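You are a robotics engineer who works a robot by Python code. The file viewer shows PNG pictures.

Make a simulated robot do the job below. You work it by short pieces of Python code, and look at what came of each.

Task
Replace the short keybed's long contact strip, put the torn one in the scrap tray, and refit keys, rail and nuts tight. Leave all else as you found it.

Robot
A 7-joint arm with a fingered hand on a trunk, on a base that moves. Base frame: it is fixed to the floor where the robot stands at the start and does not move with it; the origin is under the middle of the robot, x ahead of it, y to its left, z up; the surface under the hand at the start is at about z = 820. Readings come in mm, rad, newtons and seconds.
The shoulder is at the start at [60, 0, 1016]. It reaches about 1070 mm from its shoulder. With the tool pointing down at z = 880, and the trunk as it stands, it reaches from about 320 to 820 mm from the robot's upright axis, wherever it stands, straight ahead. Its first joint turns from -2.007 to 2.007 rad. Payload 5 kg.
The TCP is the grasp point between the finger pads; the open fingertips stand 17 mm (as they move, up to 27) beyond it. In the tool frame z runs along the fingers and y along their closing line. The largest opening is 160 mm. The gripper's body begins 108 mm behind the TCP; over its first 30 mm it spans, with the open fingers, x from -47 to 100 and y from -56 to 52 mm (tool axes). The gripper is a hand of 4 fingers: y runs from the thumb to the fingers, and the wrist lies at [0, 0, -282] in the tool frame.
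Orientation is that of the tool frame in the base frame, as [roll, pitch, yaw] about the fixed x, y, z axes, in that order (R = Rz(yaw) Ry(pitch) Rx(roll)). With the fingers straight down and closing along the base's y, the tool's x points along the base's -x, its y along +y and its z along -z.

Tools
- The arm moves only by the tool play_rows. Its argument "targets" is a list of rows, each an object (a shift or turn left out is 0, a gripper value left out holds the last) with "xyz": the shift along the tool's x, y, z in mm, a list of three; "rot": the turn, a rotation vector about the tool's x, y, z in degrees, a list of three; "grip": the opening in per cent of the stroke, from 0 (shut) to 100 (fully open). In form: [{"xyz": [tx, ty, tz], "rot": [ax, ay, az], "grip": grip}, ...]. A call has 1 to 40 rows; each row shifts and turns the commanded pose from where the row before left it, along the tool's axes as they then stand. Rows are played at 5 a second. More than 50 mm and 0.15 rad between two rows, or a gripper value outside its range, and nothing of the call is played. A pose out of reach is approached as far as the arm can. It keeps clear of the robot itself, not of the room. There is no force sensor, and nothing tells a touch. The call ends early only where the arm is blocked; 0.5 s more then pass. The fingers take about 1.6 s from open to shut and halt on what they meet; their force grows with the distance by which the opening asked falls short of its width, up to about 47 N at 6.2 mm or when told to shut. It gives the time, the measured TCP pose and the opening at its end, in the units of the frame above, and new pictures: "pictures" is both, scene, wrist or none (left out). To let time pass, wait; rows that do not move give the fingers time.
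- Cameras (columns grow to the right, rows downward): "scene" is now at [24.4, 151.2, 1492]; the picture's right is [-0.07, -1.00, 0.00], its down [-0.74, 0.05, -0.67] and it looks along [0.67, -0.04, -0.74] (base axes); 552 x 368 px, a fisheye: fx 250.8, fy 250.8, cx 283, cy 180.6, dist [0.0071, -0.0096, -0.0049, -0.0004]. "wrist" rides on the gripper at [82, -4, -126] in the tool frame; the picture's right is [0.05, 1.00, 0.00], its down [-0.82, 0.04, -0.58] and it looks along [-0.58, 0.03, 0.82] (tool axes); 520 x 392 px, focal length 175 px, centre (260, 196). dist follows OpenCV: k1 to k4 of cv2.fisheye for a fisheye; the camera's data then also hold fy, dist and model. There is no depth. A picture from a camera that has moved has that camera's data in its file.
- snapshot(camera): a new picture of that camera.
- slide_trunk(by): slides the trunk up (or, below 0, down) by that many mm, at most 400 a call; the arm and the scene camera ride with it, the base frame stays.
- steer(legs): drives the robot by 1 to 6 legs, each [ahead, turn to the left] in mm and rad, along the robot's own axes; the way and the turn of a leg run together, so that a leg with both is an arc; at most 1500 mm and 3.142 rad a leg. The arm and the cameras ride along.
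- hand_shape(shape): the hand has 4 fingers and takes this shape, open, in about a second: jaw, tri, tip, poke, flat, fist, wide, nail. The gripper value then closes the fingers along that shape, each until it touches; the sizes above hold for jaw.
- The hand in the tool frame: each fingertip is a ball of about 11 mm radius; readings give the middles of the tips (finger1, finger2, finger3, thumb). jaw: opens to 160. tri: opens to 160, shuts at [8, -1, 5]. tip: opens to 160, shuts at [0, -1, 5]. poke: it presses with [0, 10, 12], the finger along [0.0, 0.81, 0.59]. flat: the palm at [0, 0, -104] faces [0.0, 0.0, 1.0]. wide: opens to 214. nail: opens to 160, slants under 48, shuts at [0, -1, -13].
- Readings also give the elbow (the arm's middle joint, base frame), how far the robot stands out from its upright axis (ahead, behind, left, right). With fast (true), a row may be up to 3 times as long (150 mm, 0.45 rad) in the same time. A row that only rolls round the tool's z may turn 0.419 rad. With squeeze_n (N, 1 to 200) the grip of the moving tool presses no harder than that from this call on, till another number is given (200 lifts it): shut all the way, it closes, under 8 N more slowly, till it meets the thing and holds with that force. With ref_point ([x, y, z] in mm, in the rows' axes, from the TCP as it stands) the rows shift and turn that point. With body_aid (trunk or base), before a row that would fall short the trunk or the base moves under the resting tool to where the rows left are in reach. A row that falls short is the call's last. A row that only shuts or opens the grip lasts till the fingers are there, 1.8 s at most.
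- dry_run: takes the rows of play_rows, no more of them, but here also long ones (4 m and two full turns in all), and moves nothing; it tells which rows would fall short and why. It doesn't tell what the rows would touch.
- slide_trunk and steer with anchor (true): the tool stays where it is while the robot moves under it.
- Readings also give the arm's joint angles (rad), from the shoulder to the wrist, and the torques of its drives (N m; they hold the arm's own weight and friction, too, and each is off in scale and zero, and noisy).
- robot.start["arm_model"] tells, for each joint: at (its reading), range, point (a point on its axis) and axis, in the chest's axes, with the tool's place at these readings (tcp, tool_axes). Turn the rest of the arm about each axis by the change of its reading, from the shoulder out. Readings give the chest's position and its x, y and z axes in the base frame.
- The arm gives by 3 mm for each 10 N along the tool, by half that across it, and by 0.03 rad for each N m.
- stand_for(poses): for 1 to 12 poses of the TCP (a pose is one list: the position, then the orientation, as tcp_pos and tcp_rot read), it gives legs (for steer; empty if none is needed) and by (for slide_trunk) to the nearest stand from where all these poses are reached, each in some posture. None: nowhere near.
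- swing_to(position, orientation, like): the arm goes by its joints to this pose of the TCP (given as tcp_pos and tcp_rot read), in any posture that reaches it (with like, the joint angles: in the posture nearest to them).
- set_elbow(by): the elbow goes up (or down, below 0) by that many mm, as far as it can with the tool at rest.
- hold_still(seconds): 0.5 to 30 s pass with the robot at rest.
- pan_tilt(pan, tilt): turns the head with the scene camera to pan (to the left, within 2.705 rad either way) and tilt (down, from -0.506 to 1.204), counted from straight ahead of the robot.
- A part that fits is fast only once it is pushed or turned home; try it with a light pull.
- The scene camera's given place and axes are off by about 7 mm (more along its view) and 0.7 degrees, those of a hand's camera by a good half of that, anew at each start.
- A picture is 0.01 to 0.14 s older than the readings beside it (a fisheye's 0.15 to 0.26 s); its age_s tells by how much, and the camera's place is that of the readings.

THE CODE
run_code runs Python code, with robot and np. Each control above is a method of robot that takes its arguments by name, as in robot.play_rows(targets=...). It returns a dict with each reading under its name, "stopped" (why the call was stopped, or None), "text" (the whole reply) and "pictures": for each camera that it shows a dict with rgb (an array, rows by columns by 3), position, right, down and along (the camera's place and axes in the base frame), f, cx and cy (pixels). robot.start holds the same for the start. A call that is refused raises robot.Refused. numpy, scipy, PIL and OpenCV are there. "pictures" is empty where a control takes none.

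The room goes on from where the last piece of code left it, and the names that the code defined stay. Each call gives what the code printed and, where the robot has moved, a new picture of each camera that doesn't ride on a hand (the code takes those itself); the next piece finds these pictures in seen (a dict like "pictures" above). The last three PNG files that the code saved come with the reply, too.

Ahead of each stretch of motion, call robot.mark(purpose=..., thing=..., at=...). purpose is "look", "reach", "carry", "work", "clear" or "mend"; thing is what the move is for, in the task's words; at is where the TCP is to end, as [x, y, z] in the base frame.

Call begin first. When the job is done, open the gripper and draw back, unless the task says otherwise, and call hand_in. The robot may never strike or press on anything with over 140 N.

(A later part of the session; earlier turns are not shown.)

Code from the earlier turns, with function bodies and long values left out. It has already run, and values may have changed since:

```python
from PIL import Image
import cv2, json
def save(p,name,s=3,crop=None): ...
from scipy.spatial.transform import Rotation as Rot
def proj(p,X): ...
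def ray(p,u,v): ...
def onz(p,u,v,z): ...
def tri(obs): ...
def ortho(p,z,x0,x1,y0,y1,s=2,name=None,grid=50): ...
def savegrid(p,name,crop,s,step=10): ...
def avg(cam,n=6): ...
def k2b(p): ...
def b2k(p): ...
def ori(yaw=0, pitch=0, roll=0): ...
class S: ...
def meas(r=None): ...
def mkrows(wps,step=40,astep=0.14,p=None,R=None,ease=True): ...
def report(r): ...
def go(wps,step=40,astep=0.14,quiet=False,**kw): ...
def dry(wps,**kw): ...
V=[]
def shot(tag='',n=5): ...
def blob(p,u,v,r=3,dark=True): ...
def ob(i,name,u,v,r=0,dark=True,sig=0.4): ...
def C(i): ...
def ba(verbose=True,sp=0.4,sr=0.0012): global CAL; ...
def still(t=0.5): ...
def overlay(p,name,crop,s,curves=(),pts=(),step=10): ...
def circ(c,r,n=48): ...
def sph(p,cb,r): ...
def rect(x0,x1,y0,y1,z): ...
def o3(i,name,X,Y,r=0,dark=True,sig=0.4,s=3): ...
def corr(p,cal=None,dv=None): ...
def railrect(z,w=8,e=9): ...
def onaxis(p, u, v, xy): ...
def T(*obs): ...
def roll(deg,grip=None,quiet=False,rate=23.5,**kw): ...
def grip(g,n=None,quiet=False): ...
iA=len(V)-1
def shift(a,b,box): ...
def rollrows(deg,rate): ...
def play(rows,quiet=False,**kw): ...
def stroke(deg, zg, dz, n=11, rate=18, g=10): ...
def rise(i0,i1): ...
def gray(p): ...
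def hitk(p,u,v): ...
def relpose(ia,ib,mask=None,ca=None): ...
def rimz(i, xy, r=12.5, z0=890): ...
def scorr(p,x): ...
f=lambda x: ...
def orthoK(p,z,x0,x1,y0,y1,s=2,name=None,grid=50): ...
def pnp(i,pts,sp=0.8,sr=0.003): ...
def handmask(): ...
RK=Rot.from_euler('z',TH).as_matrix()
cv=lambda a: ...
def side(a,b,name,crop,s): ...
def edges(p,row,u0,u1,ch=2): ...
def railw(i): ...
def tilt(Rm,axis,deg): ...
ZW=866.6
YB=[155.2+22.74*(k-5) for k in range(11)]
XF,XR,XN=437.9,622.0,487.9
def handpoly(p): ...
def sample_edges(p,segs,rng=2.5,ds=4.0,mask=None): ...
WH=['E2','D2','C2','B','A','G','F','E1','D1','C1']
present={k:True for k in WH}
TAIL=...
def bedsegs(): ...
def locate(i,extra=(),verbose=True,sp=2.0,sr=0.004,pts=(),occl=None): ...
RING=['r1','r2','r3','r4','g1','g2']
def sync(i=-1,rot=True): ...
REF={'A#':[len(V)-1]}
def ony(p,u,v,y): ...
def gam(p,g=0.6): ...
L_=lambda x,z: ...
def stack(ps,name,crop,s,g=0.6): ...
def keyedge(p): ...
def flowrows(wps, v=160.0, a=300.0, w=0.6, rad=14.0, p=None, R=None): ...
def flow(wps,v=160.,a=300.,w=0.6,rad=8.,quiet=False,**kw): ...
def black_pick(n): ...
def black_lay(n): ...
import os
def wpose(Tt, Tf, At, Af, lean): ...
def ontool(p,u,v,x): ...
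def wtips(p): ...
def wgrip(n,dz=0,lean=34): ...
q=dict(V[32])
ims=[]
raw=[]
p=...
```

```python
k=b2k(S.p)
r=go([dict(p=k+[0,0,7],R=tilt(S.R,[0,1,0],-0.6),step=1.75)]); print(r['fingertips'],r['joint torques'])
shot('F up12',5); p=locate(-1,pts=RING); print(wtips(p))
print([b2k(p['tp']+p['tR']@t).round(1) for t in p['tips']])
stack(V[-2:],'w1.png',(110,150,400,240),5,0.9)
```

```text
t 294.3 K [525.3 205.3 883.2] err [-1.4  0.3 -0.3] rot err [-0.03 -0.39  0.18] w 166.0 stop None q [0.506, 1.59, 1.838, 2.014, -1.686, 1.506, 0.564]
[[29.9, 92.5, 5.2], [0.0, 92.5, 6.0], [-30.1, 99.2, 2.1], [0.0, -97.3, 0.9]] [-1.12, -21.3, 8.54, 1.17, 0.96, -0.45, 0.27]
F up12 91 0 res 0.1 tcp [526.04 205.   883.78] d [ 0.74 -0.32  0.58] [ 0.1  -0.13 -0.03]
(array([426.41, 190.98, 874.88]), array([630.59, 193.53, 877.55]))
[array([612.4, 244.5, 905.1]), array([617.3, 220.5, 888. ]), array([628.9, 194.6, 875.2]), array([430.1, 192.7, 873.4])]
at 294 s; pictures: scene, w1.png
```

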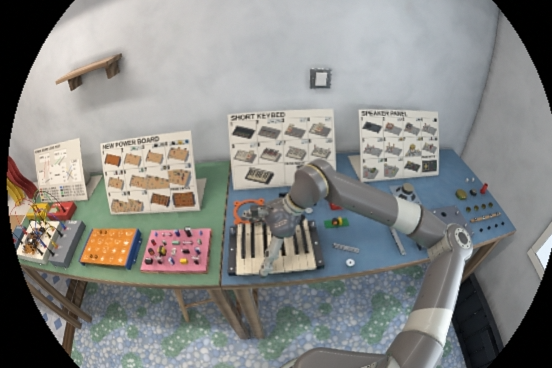

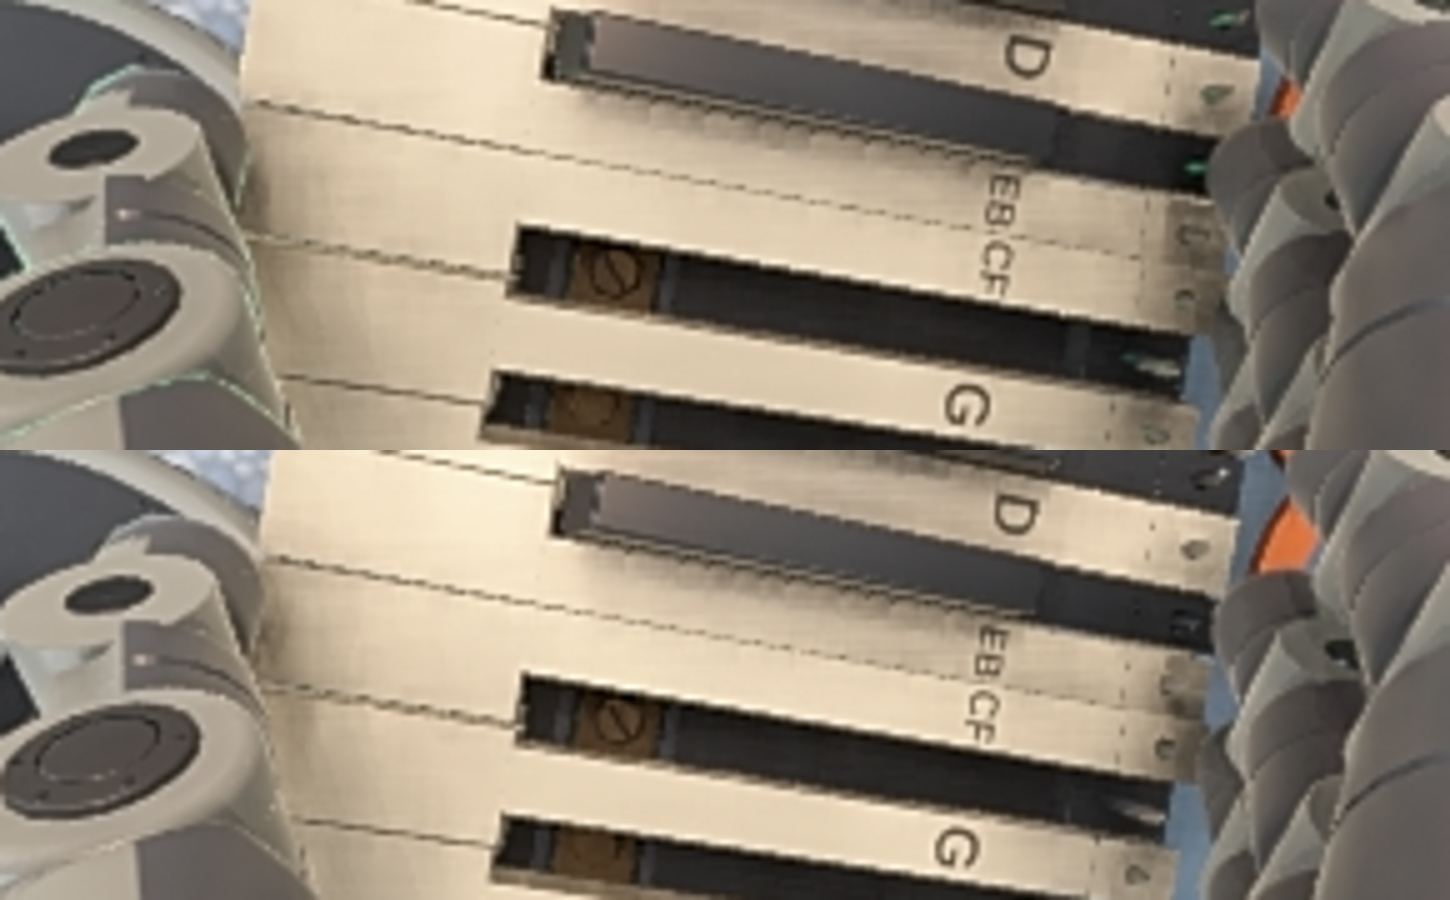

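```python
ims=[]
for i in (85,87,88,89):
    p=C(i); o=orthoK(p,ZW,430,632,168,214,s=7,name='o.png',grid=1000); a=np.array(Image.open('o.png')).astype(float)
    ref=a[600:1000,5:40].mean(); ims.append(np.clip(((a/ref)-0.3)/1.0,0,1)*255)
Image.fromarray(np.hstack(ims).astype(np.uint8)).save('w1.png'); os.remove('o.png')
```

```text
at 294 s; pictures: w1.png
```

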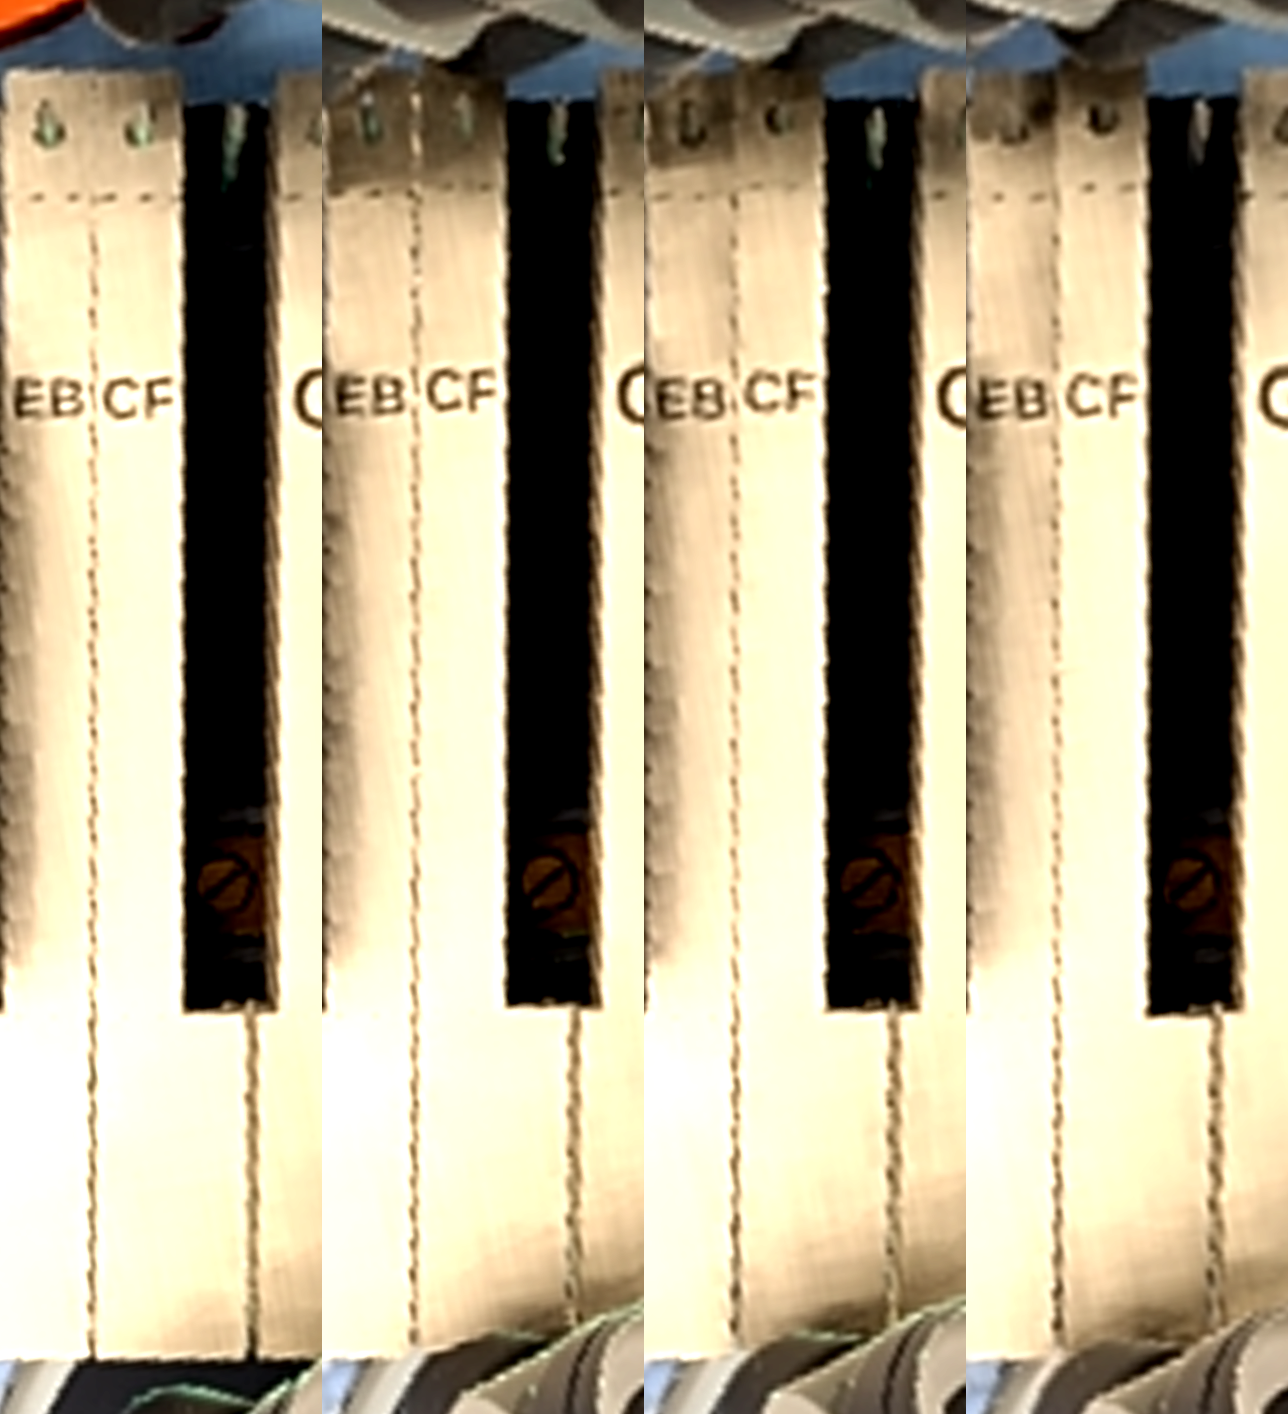

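```python
stack([V[75],V[76],V[77],V[78]],'w1.png',(150,150,360,205),7,0.55)
for i in (75,76,77,78): print(i,V[i]['tips'][[1,3]].tolist(), b2k(C(i)['tp']).round(1))
stack([V[49],V[50],V[51],V[52],V[58]],'w2.png',(150,145,360,205),6,0.55)
for i in (46,47,49,50,51,52,57,58,59): p=C(i); print(i,V[i]['tag'],V[i]['tips'][[1,3]].tolist(), [b2k(p['tp']+p['tR']@t).round(1) for t in p['tips'][[1,3]]])
for i in (76,69): p=C(i); print(i,[b2k(p['tp']+p['tR']@t).round(1) for t in p['tips'][[1,3]]])
```

```text
75 [[0.1, 81.3, 5.7], [0.3, -82.0, 3.4]] [559.1 181.8 876.7]
76 [[0.4, 70.0, 6.8], [-0.8, -74.9, 5.4]] [559.5 181.9 876.7]
77 [[-0.2, 71.4, 6.3], [-0.8, -74.9, 5.4]] [559.2 183.2 896.5]
78 [[-0.5, 70.2, 7.0], [-0.8, -74.9, 5.4]] [724.5  58.8 845.9]
46 A# open [[0.0, 63.5, 5.3], [0.2, -64.7, 4.8]] [array([600.1, 129.7, 881.5]), array([471.9, 129.5, 883. ])]
47 A# grip [[0.4, 42.6, 5.6], [0.7, -49.6, 4.5]] [array([580.6, 130.4, 883.3]), array([488.4, 130.4, 884.4])]
49 A# open [[0.0, 80.4, 5.9], [0.1, -82.7, 4.5]] [array([638.3, 128.4, 864.7]), array([475.9, 128.9, 880.1])]
50 A# grip [[-0.6, 71.1, 6.7], [0.5, -74.9, 5.4]] [array([629.9, 127.9, 865.1]), array([484.6, 129.3, 878.8])]
51 A# lift [[-0.6, 71.1, 6.7], [0.5, -74.9, 5.4]] [array([629.3, 128.2, 869.8]), array([483.9, 129.5, 883.1])]
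52 A# up [[0.0, 63.6, 8.2], [0.0, -68.7, 5.7]] [array([623.1, 129.2, 899.5]), array([491.4, 129.4, 912.9])]
57 A# open [[0.0, 81.3, 7.2], [-0.2, -82.5, 3.8]] [array([640.1, 128.5, 861.1]), array([477.5, 128.6, 880.5])]
58 A# grip [[0.1, 71.4, 6.9], [1.0, -73.6, 4.7]] [array([629.8, 128.7, 862.7]), array([485.8, 129.9, 879.5])]
59 A# l0 [[0.1, 71.4, 6.9], [0.0, -73.9, 4.1]] [array([630.4, 128.9, 871.3]), array([486.1, 128.7, 888.1])]
76 [array([628.5, 182.3, 863.2]), array([484.4, 181. , 878.5])]
69 [array([628. , 154.5, 862.5]), array([484.6, 155.5, 878.7])]
at 294 s; pictures: w1.png, w2.png
```

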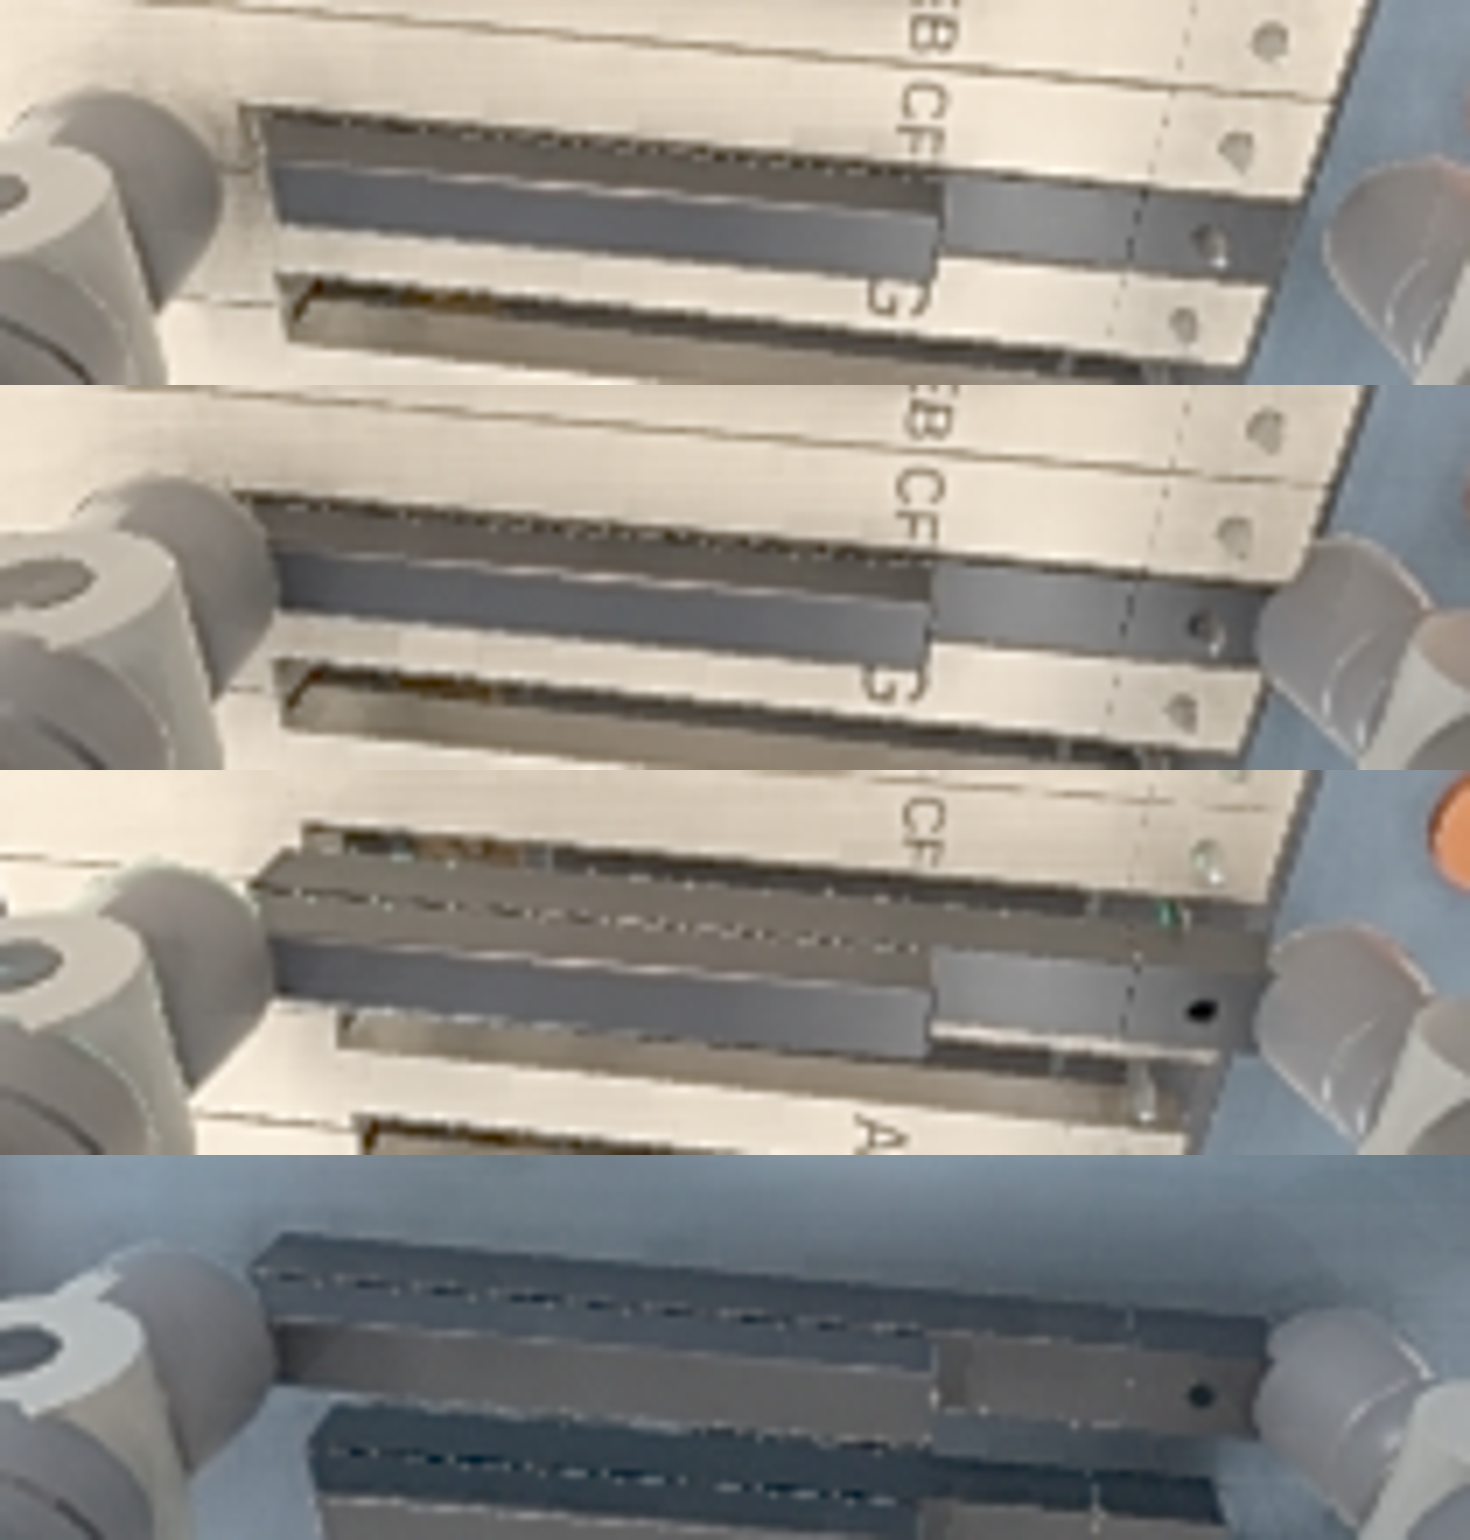

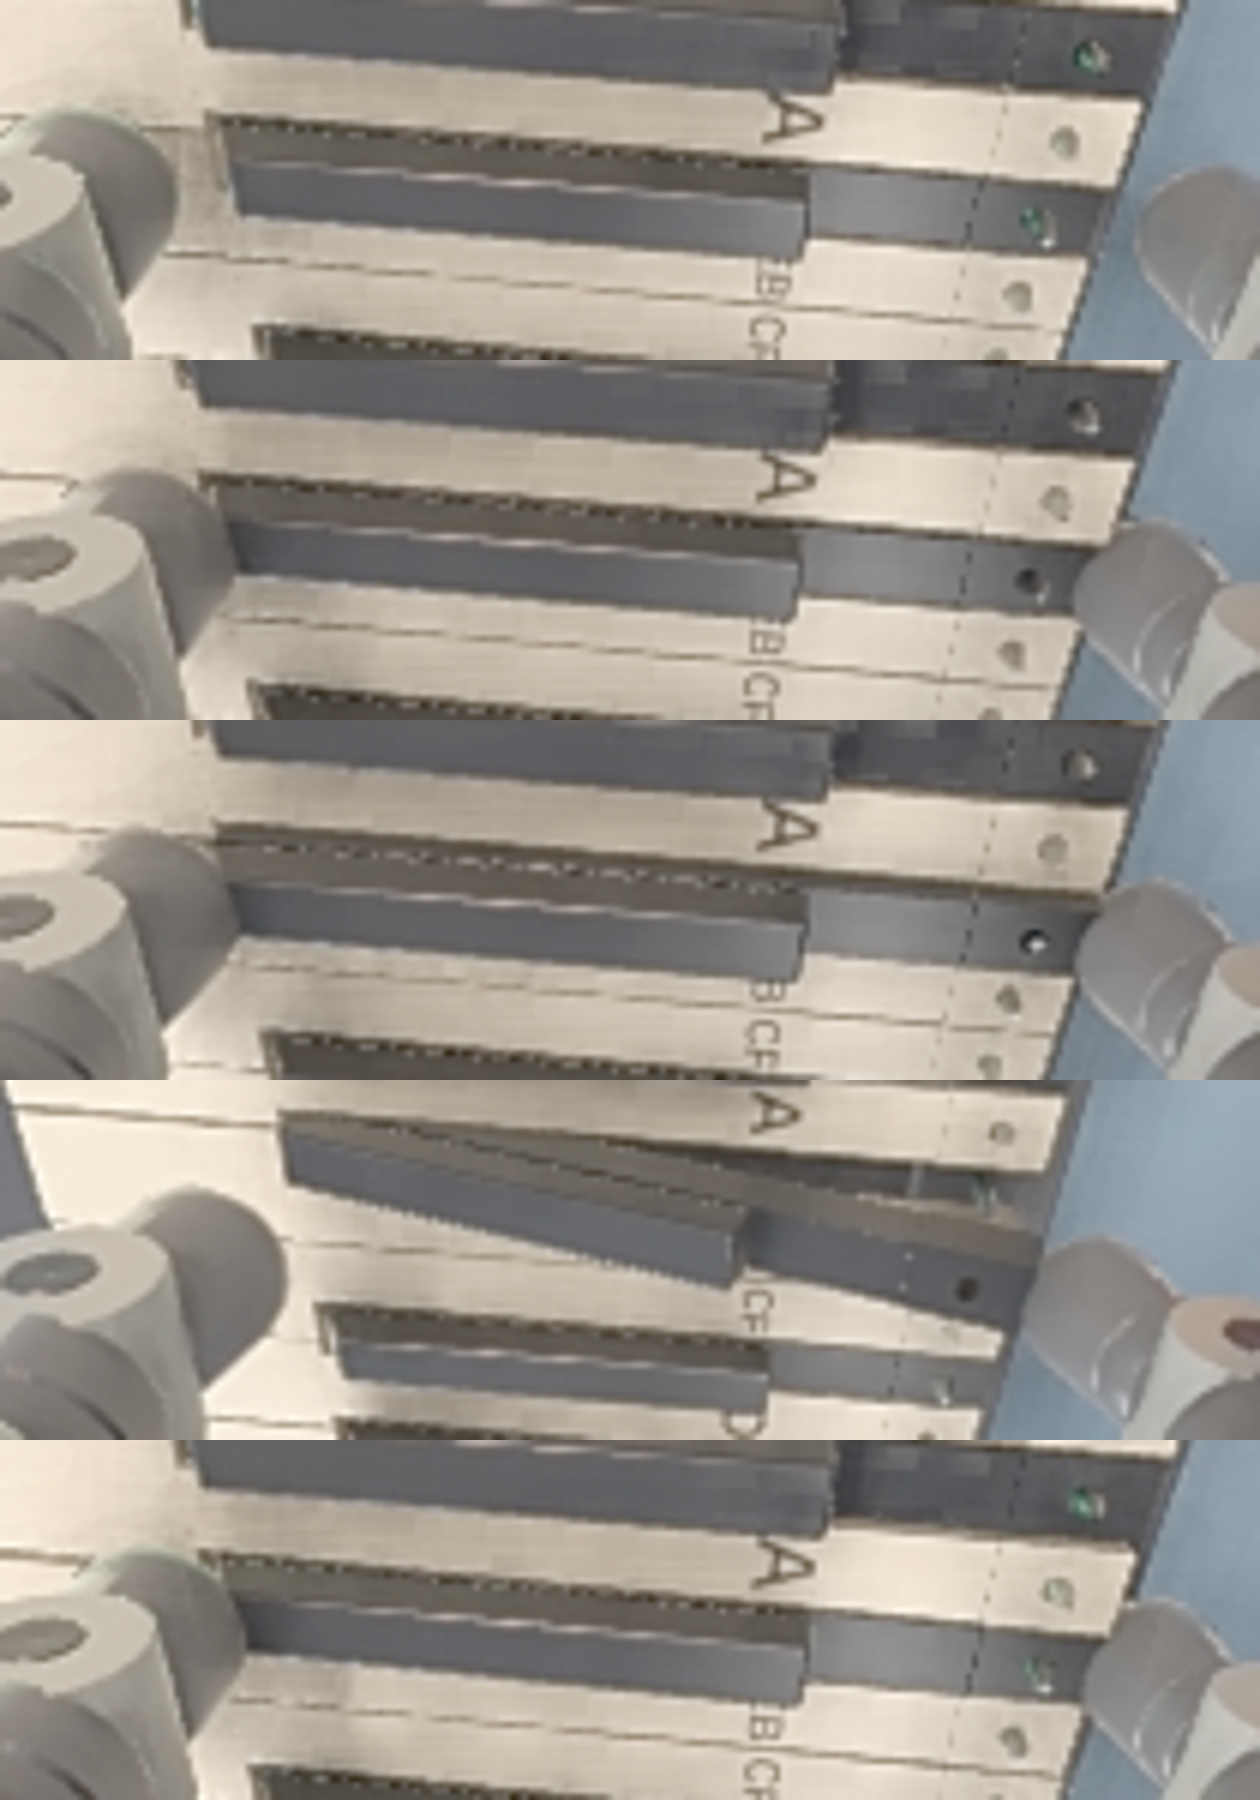

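```python
for i in (6,7,9,11,17,34,35,36,37,39,41,43,47,50,58,76): print(i,V[i]['tag'],V[i]['tips'].tolist())
def oriT(yaw=0,beta=8):
    # hand level, pointing along +x (K), thumb below; beta: nose down; yaw about vertical
    z=np.array([np.cos(np.radians(beta)),0,-np.sin(np.radians(beta))]); y=np.array([np.sin(np.radians(beta)),0,np.cos(np.radians(beta))])
    return RK@Rot.from_euler('z',yaw,degrees=True).as_matrix()@np.c_[np.cross(y,z),y,z]
def pose6(p,R): return [*map(float,k2b(p)),*map(float,Rot.from_matrix(R).as_euler('xyz'))]
print(b2k(oriT()[:,0]))
for yaw in (0,-20,-35,20):
    ps=[pose6([437,y,861],oriT(yaw)) for y in (121,189)]+[pose6([400,189,900],oriT(yaw))]
    print(yaw,robot.stand_for(poses=ps)['text'])
    ps+=[pose6([410,y,828],oriT(yaw)) for y in (-148,-229)]
    print('   all',robot.stand_for(poses=ps)['text'])
```

```text
6 nR grip [[29.8, 110.6, -3.3], [0.4, 19.3, 5.6], [-30.4, 110.2, -3.3], [0.2, -19.8, 3.1]]
7 nR t1 [[30.1, 94.5, 4.8], [0.0, 10.5, 4.7], [-30.5, 95.1, 4.5], [-0.1, -9.6, 0.2]]
9 nR w2 [[30.3, 125.3, -14.9], [-0.3, 33.4, 5.9], [-30.0, 125.7, -15.5], [-0.2, -35.4, 4.0]]
11 nR t2b [[30.0, 98.3, 4.4], [0.2, 20.4, 5.5], [-29.4, 97.9, 3.9], [-0.2, -20.7, 4.1]]
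17 nR lift [[30.1, 93.4, 5.3], [-0.6, 19.9, 6.1], [-30.4, 95.5, 3.6], [-0.3, -22.7, 4.0]]
34 nail [[30.1, 119.3, -11.4], [-1.1, 24.0, -12.4], [-30.2, 124.1, -13.7], [-0.7, -28.9, -12.1]]
35 rail open [[30.2, 122.5, -12.2], [-1.1, 24.0, -12.4], [-30.4, 122.6, -13.9], [0.3, -28.1, -13.9]]
36 rail grip [[29.8, 113.2, -5.7], [0.0, 12.9, -12.3], [-29.8, 110.0, -3.0], [0.3, -18.1, -14.2]]
37 rail lift [[29.3, 95.7, 4.2], [-0.3, 13.3, -11.0], [-30.2, 101.3, 1.9], [0.3, -18.1, -14.2]]
39 rail sq [[30.1, 94.6, 4.1], [-0.3, 13.3, -11.0], [-30.0, 96.0, 3.7], [-0.9, -17.9, -13.5]]
41 rail lift4 [[30.4, 93.9, 4.2], [-0.3, 13.3, -11.0], [-29.6, 93.4, 3.4], [-0.9, -17.9, -13.5]]
43 rail down [[30.4, 93.9, 4.2], [0.0, 13.4, -8.3], [-29.6, 93.4, 3.4], [0.0, -16.3, -13.3]]
47 A# grip [[30.4, 115.2, -5.6], [0.4, 42.6, 5.6], [-29.6, 116.5, -8.2], [0.7, -49.6, 4.5]]
50 A# grip [[30.2, 111.5, -3.8], [-0.6, 71.1, 6.7], [-29.8, 114.2, -5.8], [0.5, -74.9, 5.4]]
58 A# grip [[30.4, 106.9, -1.6], [0.1, 71.4, 6.9], [-29.6, 107.5, -2.5], [1.0, -73.6, 4.7]]
76 F# grip [[30.0, 104.8, 0.0], [0.4, 70.0, 6.8], [-30.6, 109.6, -1.9], [-0.8, -74.9, 5.4]]
[0. 1. 0.]
0 legs: []
by: 200.0
   all legs: []
by: 200.0
-20 legs: []
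by: 100.0
   all legs: []
by: 200.0
-35 legs: []
by: 0.0
   all legs: []
by: 200.0
20 legs: []
by: 200.0
   all legs: []
by: 200.0
at 294 s; pictures: scene
```

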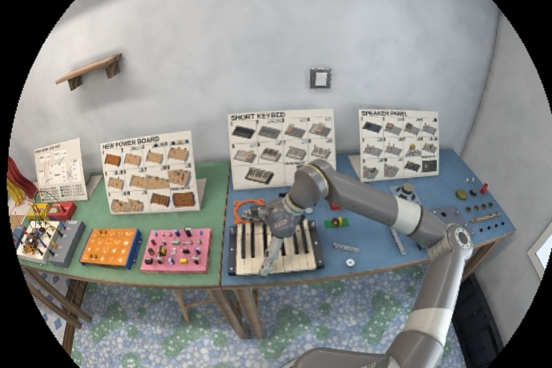

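```python
def oriJ(yaw,pitch,roll=0):
    # closing line along y; pitch>0: fingers point away from the robot (robot-side finger lowest); roll>0: +y side higher
    return tilt(tilt(ori(yaw),[1,0,0],roll),[0,1,0],-pitch)
def at(R,tool,K): return np.array(K,float)-b2k(R@np.array(tool,float))
RP=oriJ(-180,22); print(b2k(RP[:,0]),b2k(RP[:,1]),b2k(RP[:,2]))
F3=[-30,67,6]
pP=at(RP,F3,[431,190.3,873.5]); print(pP)
k=b2k(S.p)
dry([dict(p=k+[0,0,35]),dict(p=pP+[10,-20,45],R=oriJ(-135,10)),dict(p=pP+[0,0,20],R=RP),dict(p=pP+[4,0,-12]),dict(p=[590,194,920],R=oriJ(-180,5)),dict(p=[590,194,884]),dict(p=[590,194,930]),dict(p=[585,-222,900]),dict(p=[585,-222,839])],step=200,astep=0.5)
```

```text
[0.93 0.   0.37] [ 0. -1.  0.] [ 0.37  0.   -0.93]
[456.57 257.3  890.3 ]
14 every row is in reach
fingertips at the last pose, as now bent (base frame): [[686.0, -86.0, 837.0], [658.0, -96.0, 833.0], [631.0, -112.0, 834.0], [592.0, 82.0, 837.0]]
at 294 s; pictures: scene
```

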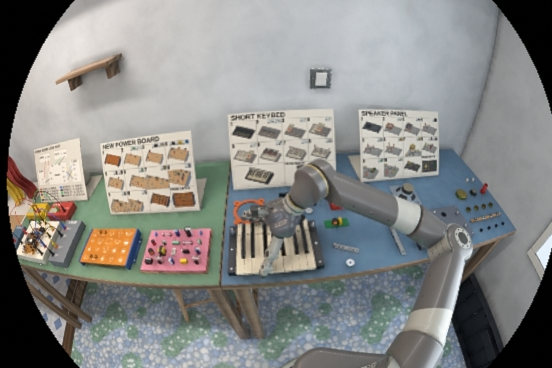

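```python
robot.mark(purpose='mend',thing='white key F',at=list(k2b(pP)))
k=b2k(S.p)
grip(90)
flow([dict(p=k+[0,0,42],v=90),dict(p=pP+[0,0,42],R=RP)],v=160,a=350,w=0.72)
r=robot.hand_shape(shape='jaw'); S.last=r; print(r['fingertips'],r['width'])
robot.mark(purpose='reach',thing='white key F',at=list(k2b(pP)))
r=flow([dict(p=pP+[-1,0,11],R=RP,g=70)],v=60,a=200); print(r['fingertips'],r['elbow'])
present['F']=True
shot('F press pre',5); p=locate(-1,pts=RING)
print([b2k(p['tp']+p['tR']@t).round(1) for t in p['tips']])
cur=[sph(p,p['tp']+p['tR']@t,r_) for t,r_ in zip(p['tips'],(9.7,9.7,9.7,11.8))]
overlay(gam(p,0.8),'w1.png',(100,0,460,300),4,cur,step=20)
```

```text
t 295.3 K [525.2 203.5 882.9] err [-1.6 -1.6 -0.6] rot err [-0.04 -0.34 -0.01] w 194.8 stop None q [0.508, 1.592, 1.838, 2.018, -1.686, 1.506, 0.565]
   tips [0.1, 105.9, -3.6] [0.0, -108.0, -6.0] tq [-0.32, -21.53, 9.28, 0.51, 0.46, -0.82, 0.04]
t 299.1 K [455.7 257.9 932.3] err [-0.9  0.6 -0. ] rot err [-0.08 -0.06  0.08] w 194.9 stop None q [0.093, 1.155, 1.84, 2.149, -2.117, 1.995, 2.663]
[[30.0, 91.2, 6.3], [-0.1, 91.5, 6.0], [-30.8, 90.1, 5.4], [0.3, -93.6, 3.2]] 159.4
t 301.5 K [454.8 258.1 900.1] err [-0.8  0.8 -1.2] rot err [-0.08 -0.06  0.19] w 110.1 stop None q [0.084, 1.192, 1.784, 2.185, -2.155, 1.953, 2.716]
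[[30.6, 64.3, 6.4], [-0.2, 64.7, 5.5], [-30.0, 63.8, 6.3], [-0.8, -67.1, 5.1]] [417.4, 10.4, 1165.1]
F press pre 103 0 res 0.1 tcp [455.97 255.86 900.11] d [ 1.16 -2.25  0.01] [-0.03 -0.22  0.05]
[array([487. , 191.7, 905.9]), array([458.1, 191.2, 895.1]), array([430.9, 191.9, 883. ]), array([456.9, 323. , 894.9])]
at 302 s; pictures: scene, w1.png
```

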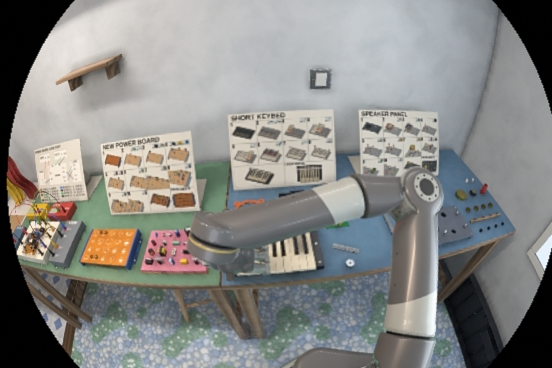

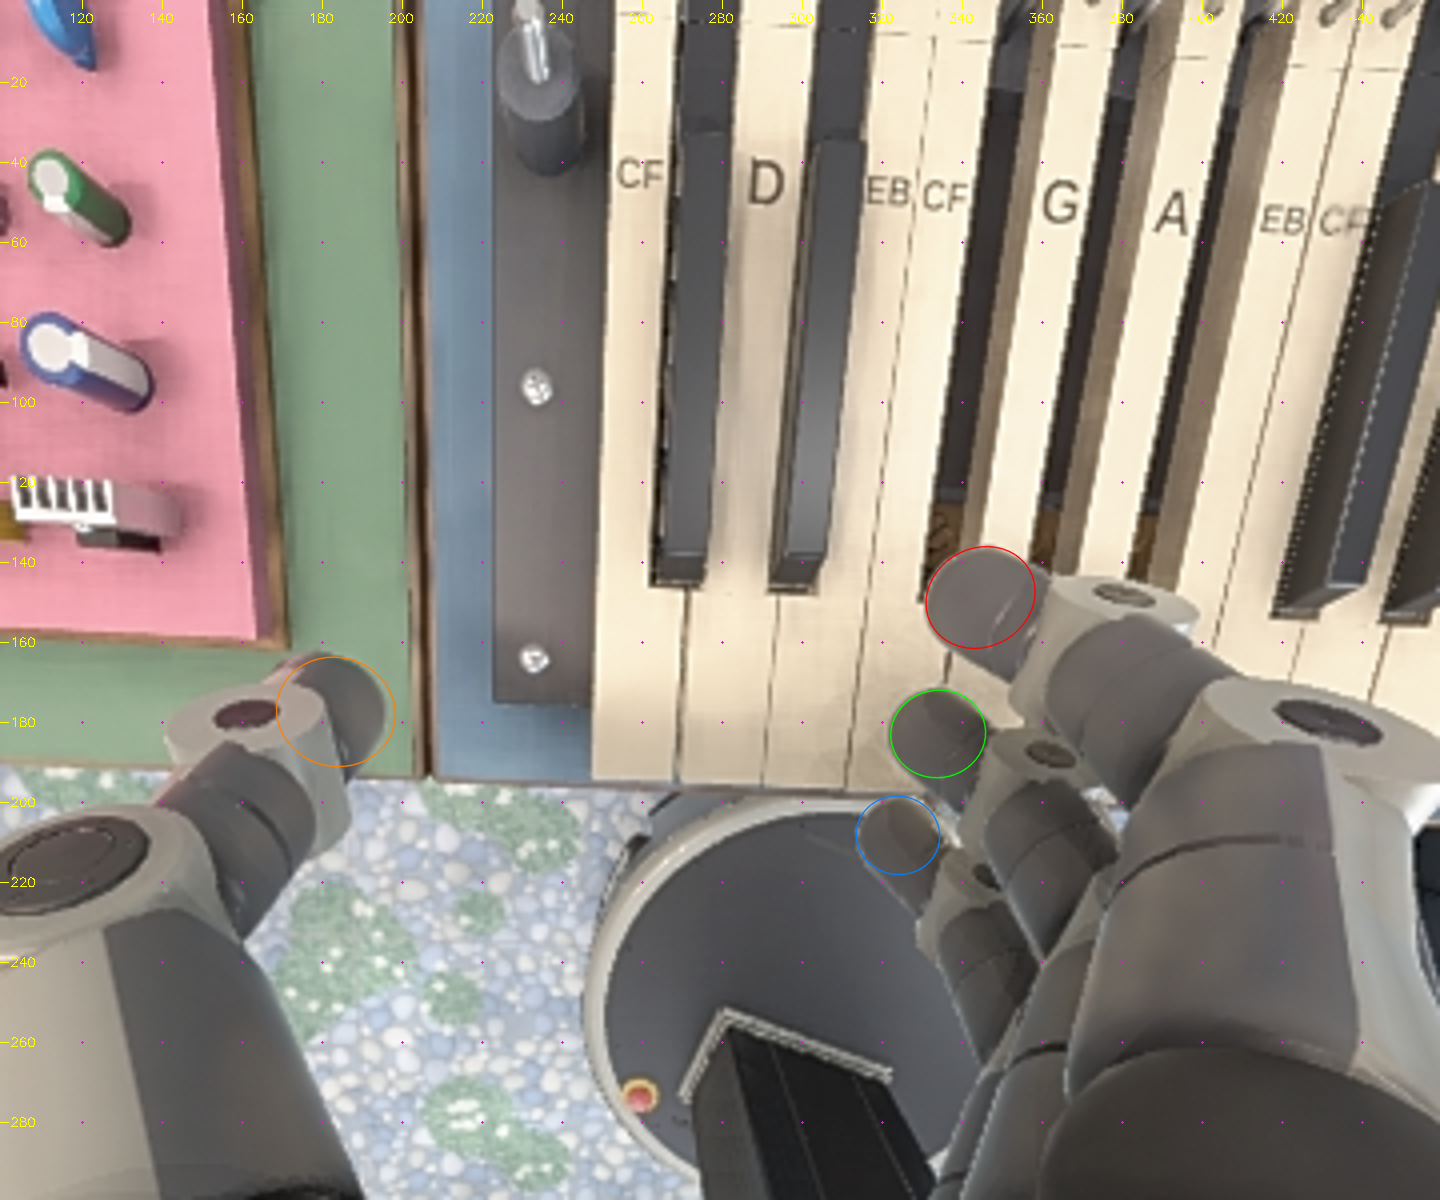

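```python
F3=[-30,64.2,6.2]
HEAD={n:(YB[k]+0.35,YB[k+1]-0.35) for k,n in enumerate(WH)}
def keypts(n,P,th=0,dx=0,piv=(507,854.6)):
    P=np.array(P,float).copy(); c,s=np.cos(np.radians(th)),np.sin(np.radians(th)); x=P[...,0]-piv[0]; z=P[...,2]-piv[1]
    P[...,0]=piv[0]+c*x-s*z+dx; P[...,2]=piv[1]+s*x+c*z; return P
def keyoutline(n,th=0,dx=0):
    h,t=HEAD[n],TAIL[n]
    return keypts(n,[[XF,h[0],ZW],[XF,h[1],ZW],[XN,h[1],ZW],[XN,t[1],ZW],[XR,t[1],ZW],[XR,t[0],ZW],[XN,t[0],ZW],[XN,h[0],ZW],[XF,h[0],ZW]],th,dx)
def keydash(n,th=0,dx=0): return keypts(n,[[604,TAIL[n][0],ZW],[604,TAIL[n][1],ZW]],th,dx)
robot.mark(purpose='work',thing='white key F',at=list(k2b(at(RP,F3,[432,190.5,863]))))
sync(-1,rot=False); iF0=len(V)-1
r=go([dict(p=at(RP,F3,[431,190.5,875]),step=4),dict(p=at(RP,F3,[431.3,190.5,867.5]),step=2)])
present['F']=False
shot('F press1',5); p=locate(-1,pts=RING); print(b2k(p['tp']+p['tR']@F3).round(1))
overlay(gam(p,0.9),'w1.png',(260,0,420,230),6,[keyoutline('F',4.5,1.0),keydash('F',4.5,1.0)],step=20)
```

```text
t 303.3 K [455.4 255.6 884.8] err [-1.4  0.9  0.3] rot err [-0.08 -0.06  0.19] w 111.9 stop None q [0.082, 1.208, 1.754, 2.203, -2.175, 1.936, 2.74]
F press1 60 0 res 0.08 tcp [455.54 254.33 884.19] d [ 0.17 -1.24 -0.61] [-0.28 -0.24 -0.08]
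[430.3 190.  867.5]
at 303 s; pictures: scene, w1.png
```

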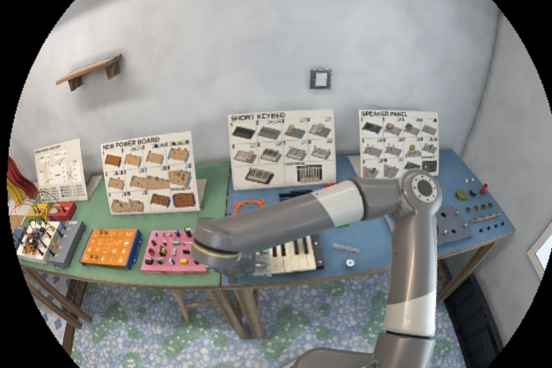

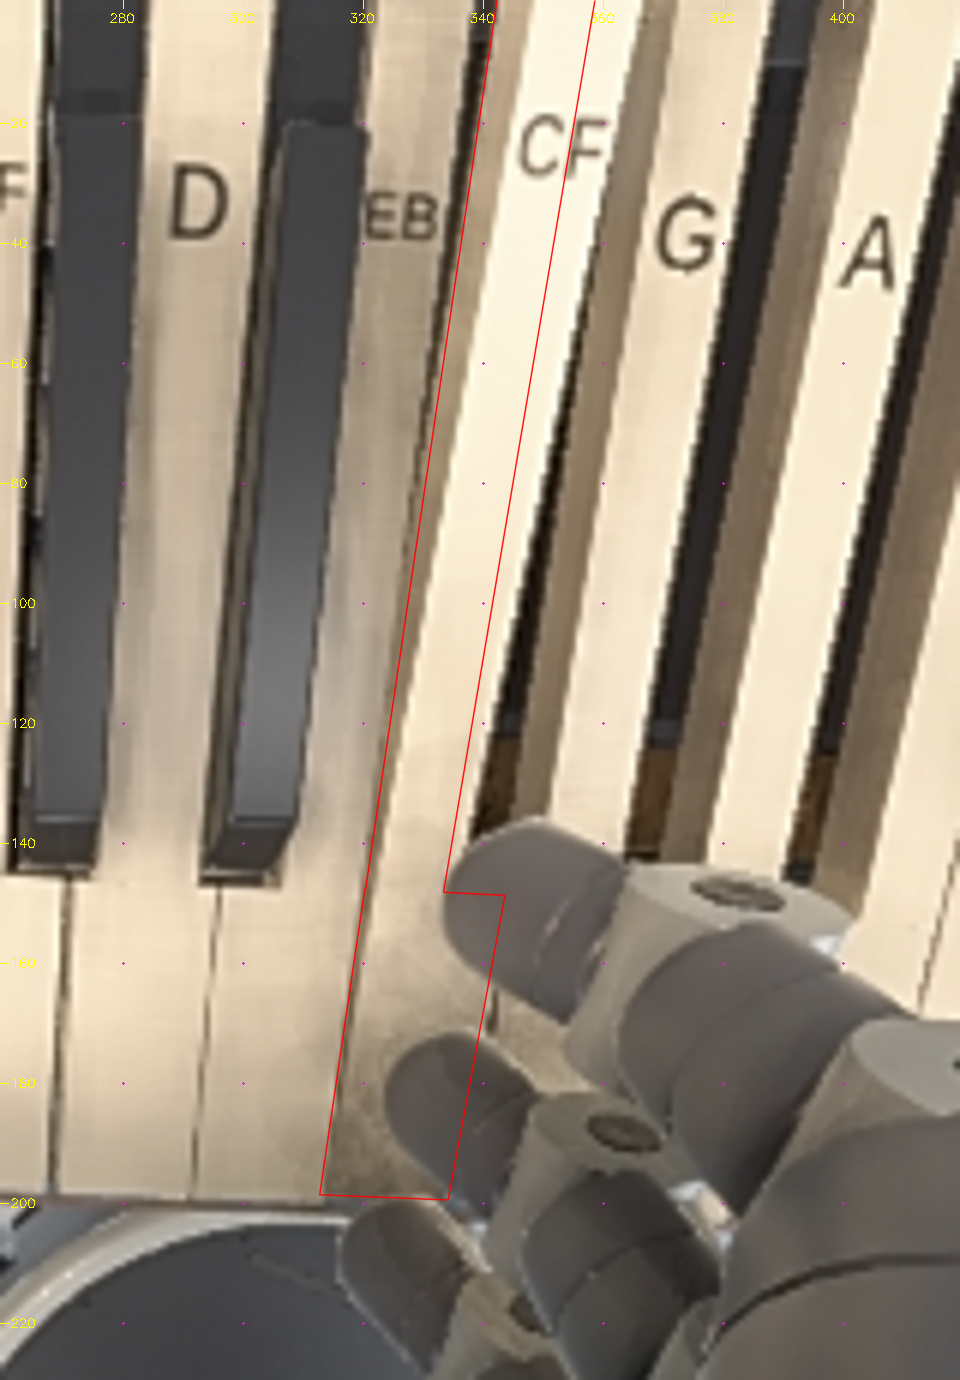

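```python
p0=C(iF0); p=C(-1)
L0=b2k(onz(p0,100+945/4-.4,197/4-.4,ZW)); print('label rest',L0)
uv=(260+563/6-.42,147/6-.42)
print('by y',[ony(p,*uv,y).round(1) for y in (L0[1]+0.5,L0[1],L0[1]-1,L0[1]-2)])
print('by z',[b2k(onz(p,*uv,z)).round(1) for z in (876,879,882,885)])
# left top edge points, bottom edge points, right top edge
for nm,pts,y in (('top+y',[(530,5),(505,130),(450,480),(410,690),(372,900)],200.2),('bot+y',[(492,5),(455,230),(425,430)],200.2),('top-y',[(642,5),(612,150),(550,480),(495,720)],188)):
    print(nm,[ony(p,260+u/6-.42,v/6-.42,y).round(1)[[0,2]].tolist() for u,v in pts])
print('front',b2k(onz(p,260+330/6-.42,1213/6-.42,864)), b2k(p['position']))
savegrid(gam(p,0.9),'w1.png',(290,165,350,215),20)
savegrid(gam(p,0.8),'w2.png',(310,0,390,70),14)
```

```text
label rest [574.65 193.96 866.6 ]
by y [array([571.8, 194.5, 885.1]), array([572.5, 194. , 884. ]), array([573.9, 193. , 881.7]), array([575.4, 192. , 879.5])]
by z [array([577.6, 190.4, 876. ]), array([575.7, 191.7, 879. ]), array([573.8, 193.1, 882. ]), array([571.9, 194.4, 885. ])]
top+y [[585.7, 884.1], [575.3, 881.6], [539.1, 878.4], [514.6, 873.6], [486.0, 868.8]]
bot+y [[594.0, 872.3], [572.0, 869.1], [549.5, 867.0]]
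top-y [[585.3, 885.9], [572.6, 883.9], [538.9, 880.6], [511.0, 874.6]]
front [435.65 199.04 864.  ] [ 478.92  259.7  1032.12]
at 303 s; pictures: w1.png, w2.png
```

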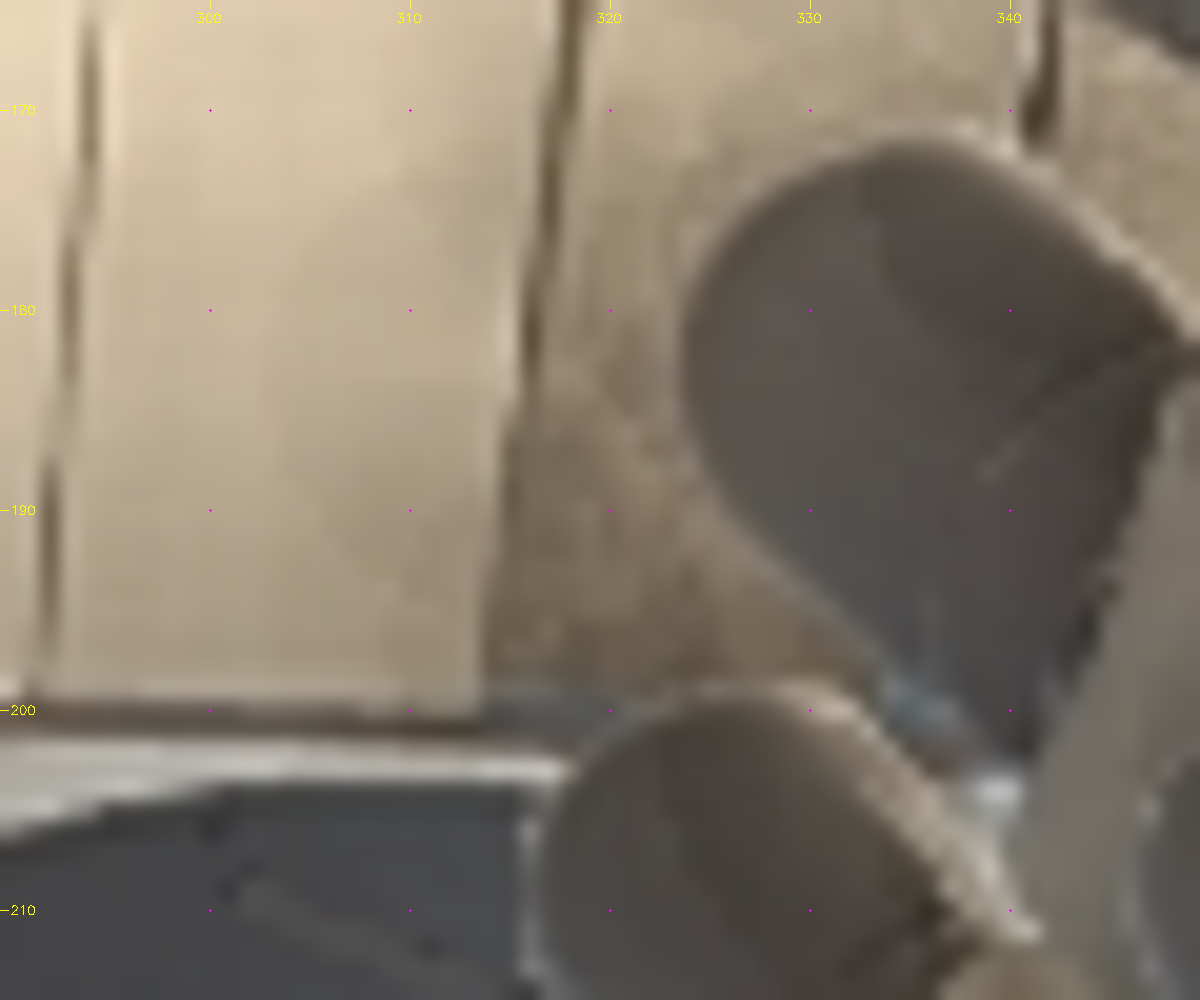

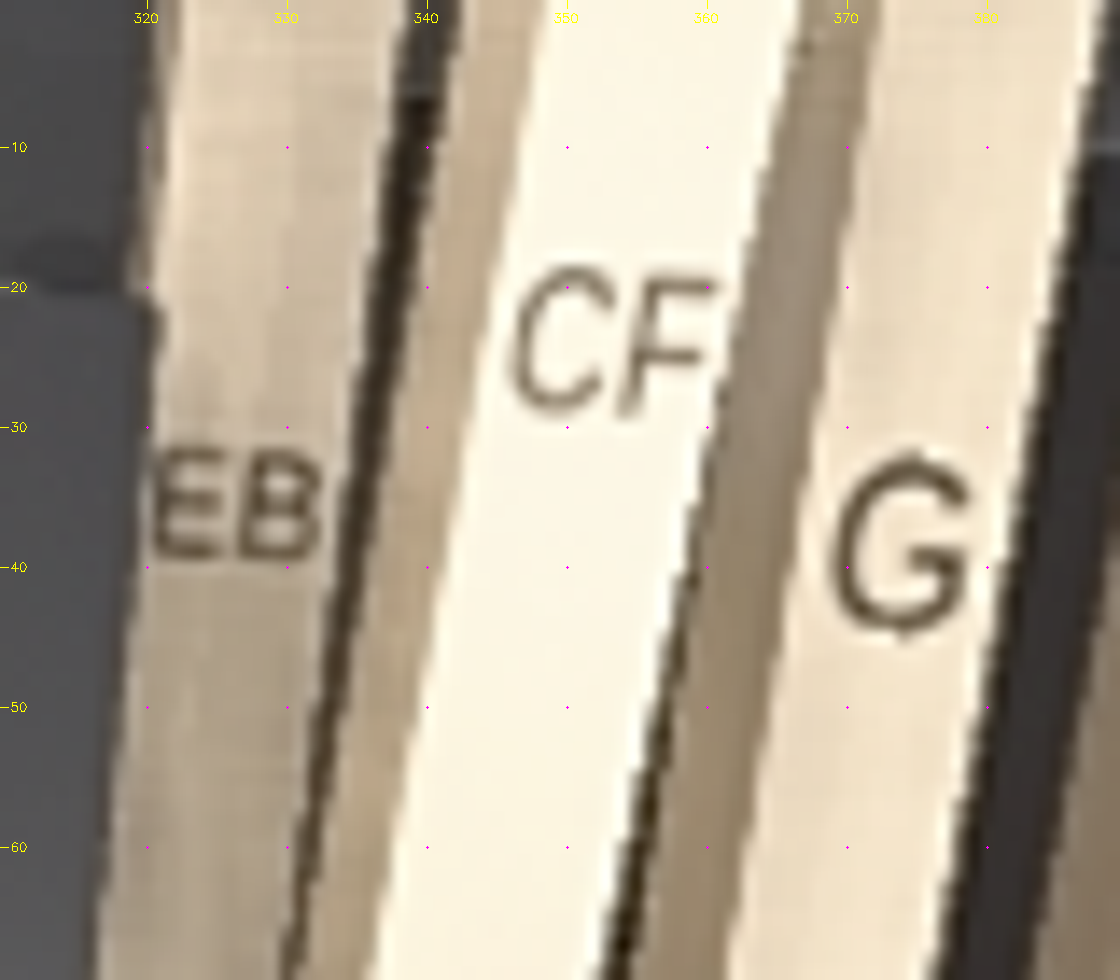

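```python
iF1=len(V)-1
k=b2k(S.p)
r=go([dict(p=k+[3.5,0,1.0],step=1.3)])
shot('F push',5); p=locate(-1,pts=RING); print(b2k(p['tp']+p['tR']@F3).round(1))
side(gam(V[-2],0.9),gam(V[-1],0.9),'w1.png',(290,0,390,220),6)
```

```text
t 304.4 K [458.  256.1 886.5] err [-2.3  1.4  1. ] rot err [-0.19 -0.    0.15] w 111.8 stop None q [0.082, 1.22, 1.756, 2.194, -2.189, 1.948, 2.724]
F push 60 0 res 0.05 tcp [459.25 254.29 885.26] d [ 1.24 -1.8  -1.24] [-0.11 -0.16 -0.01]
[434.  189.9 868.5]
at 304 s; pictures: scene, w1.png
```

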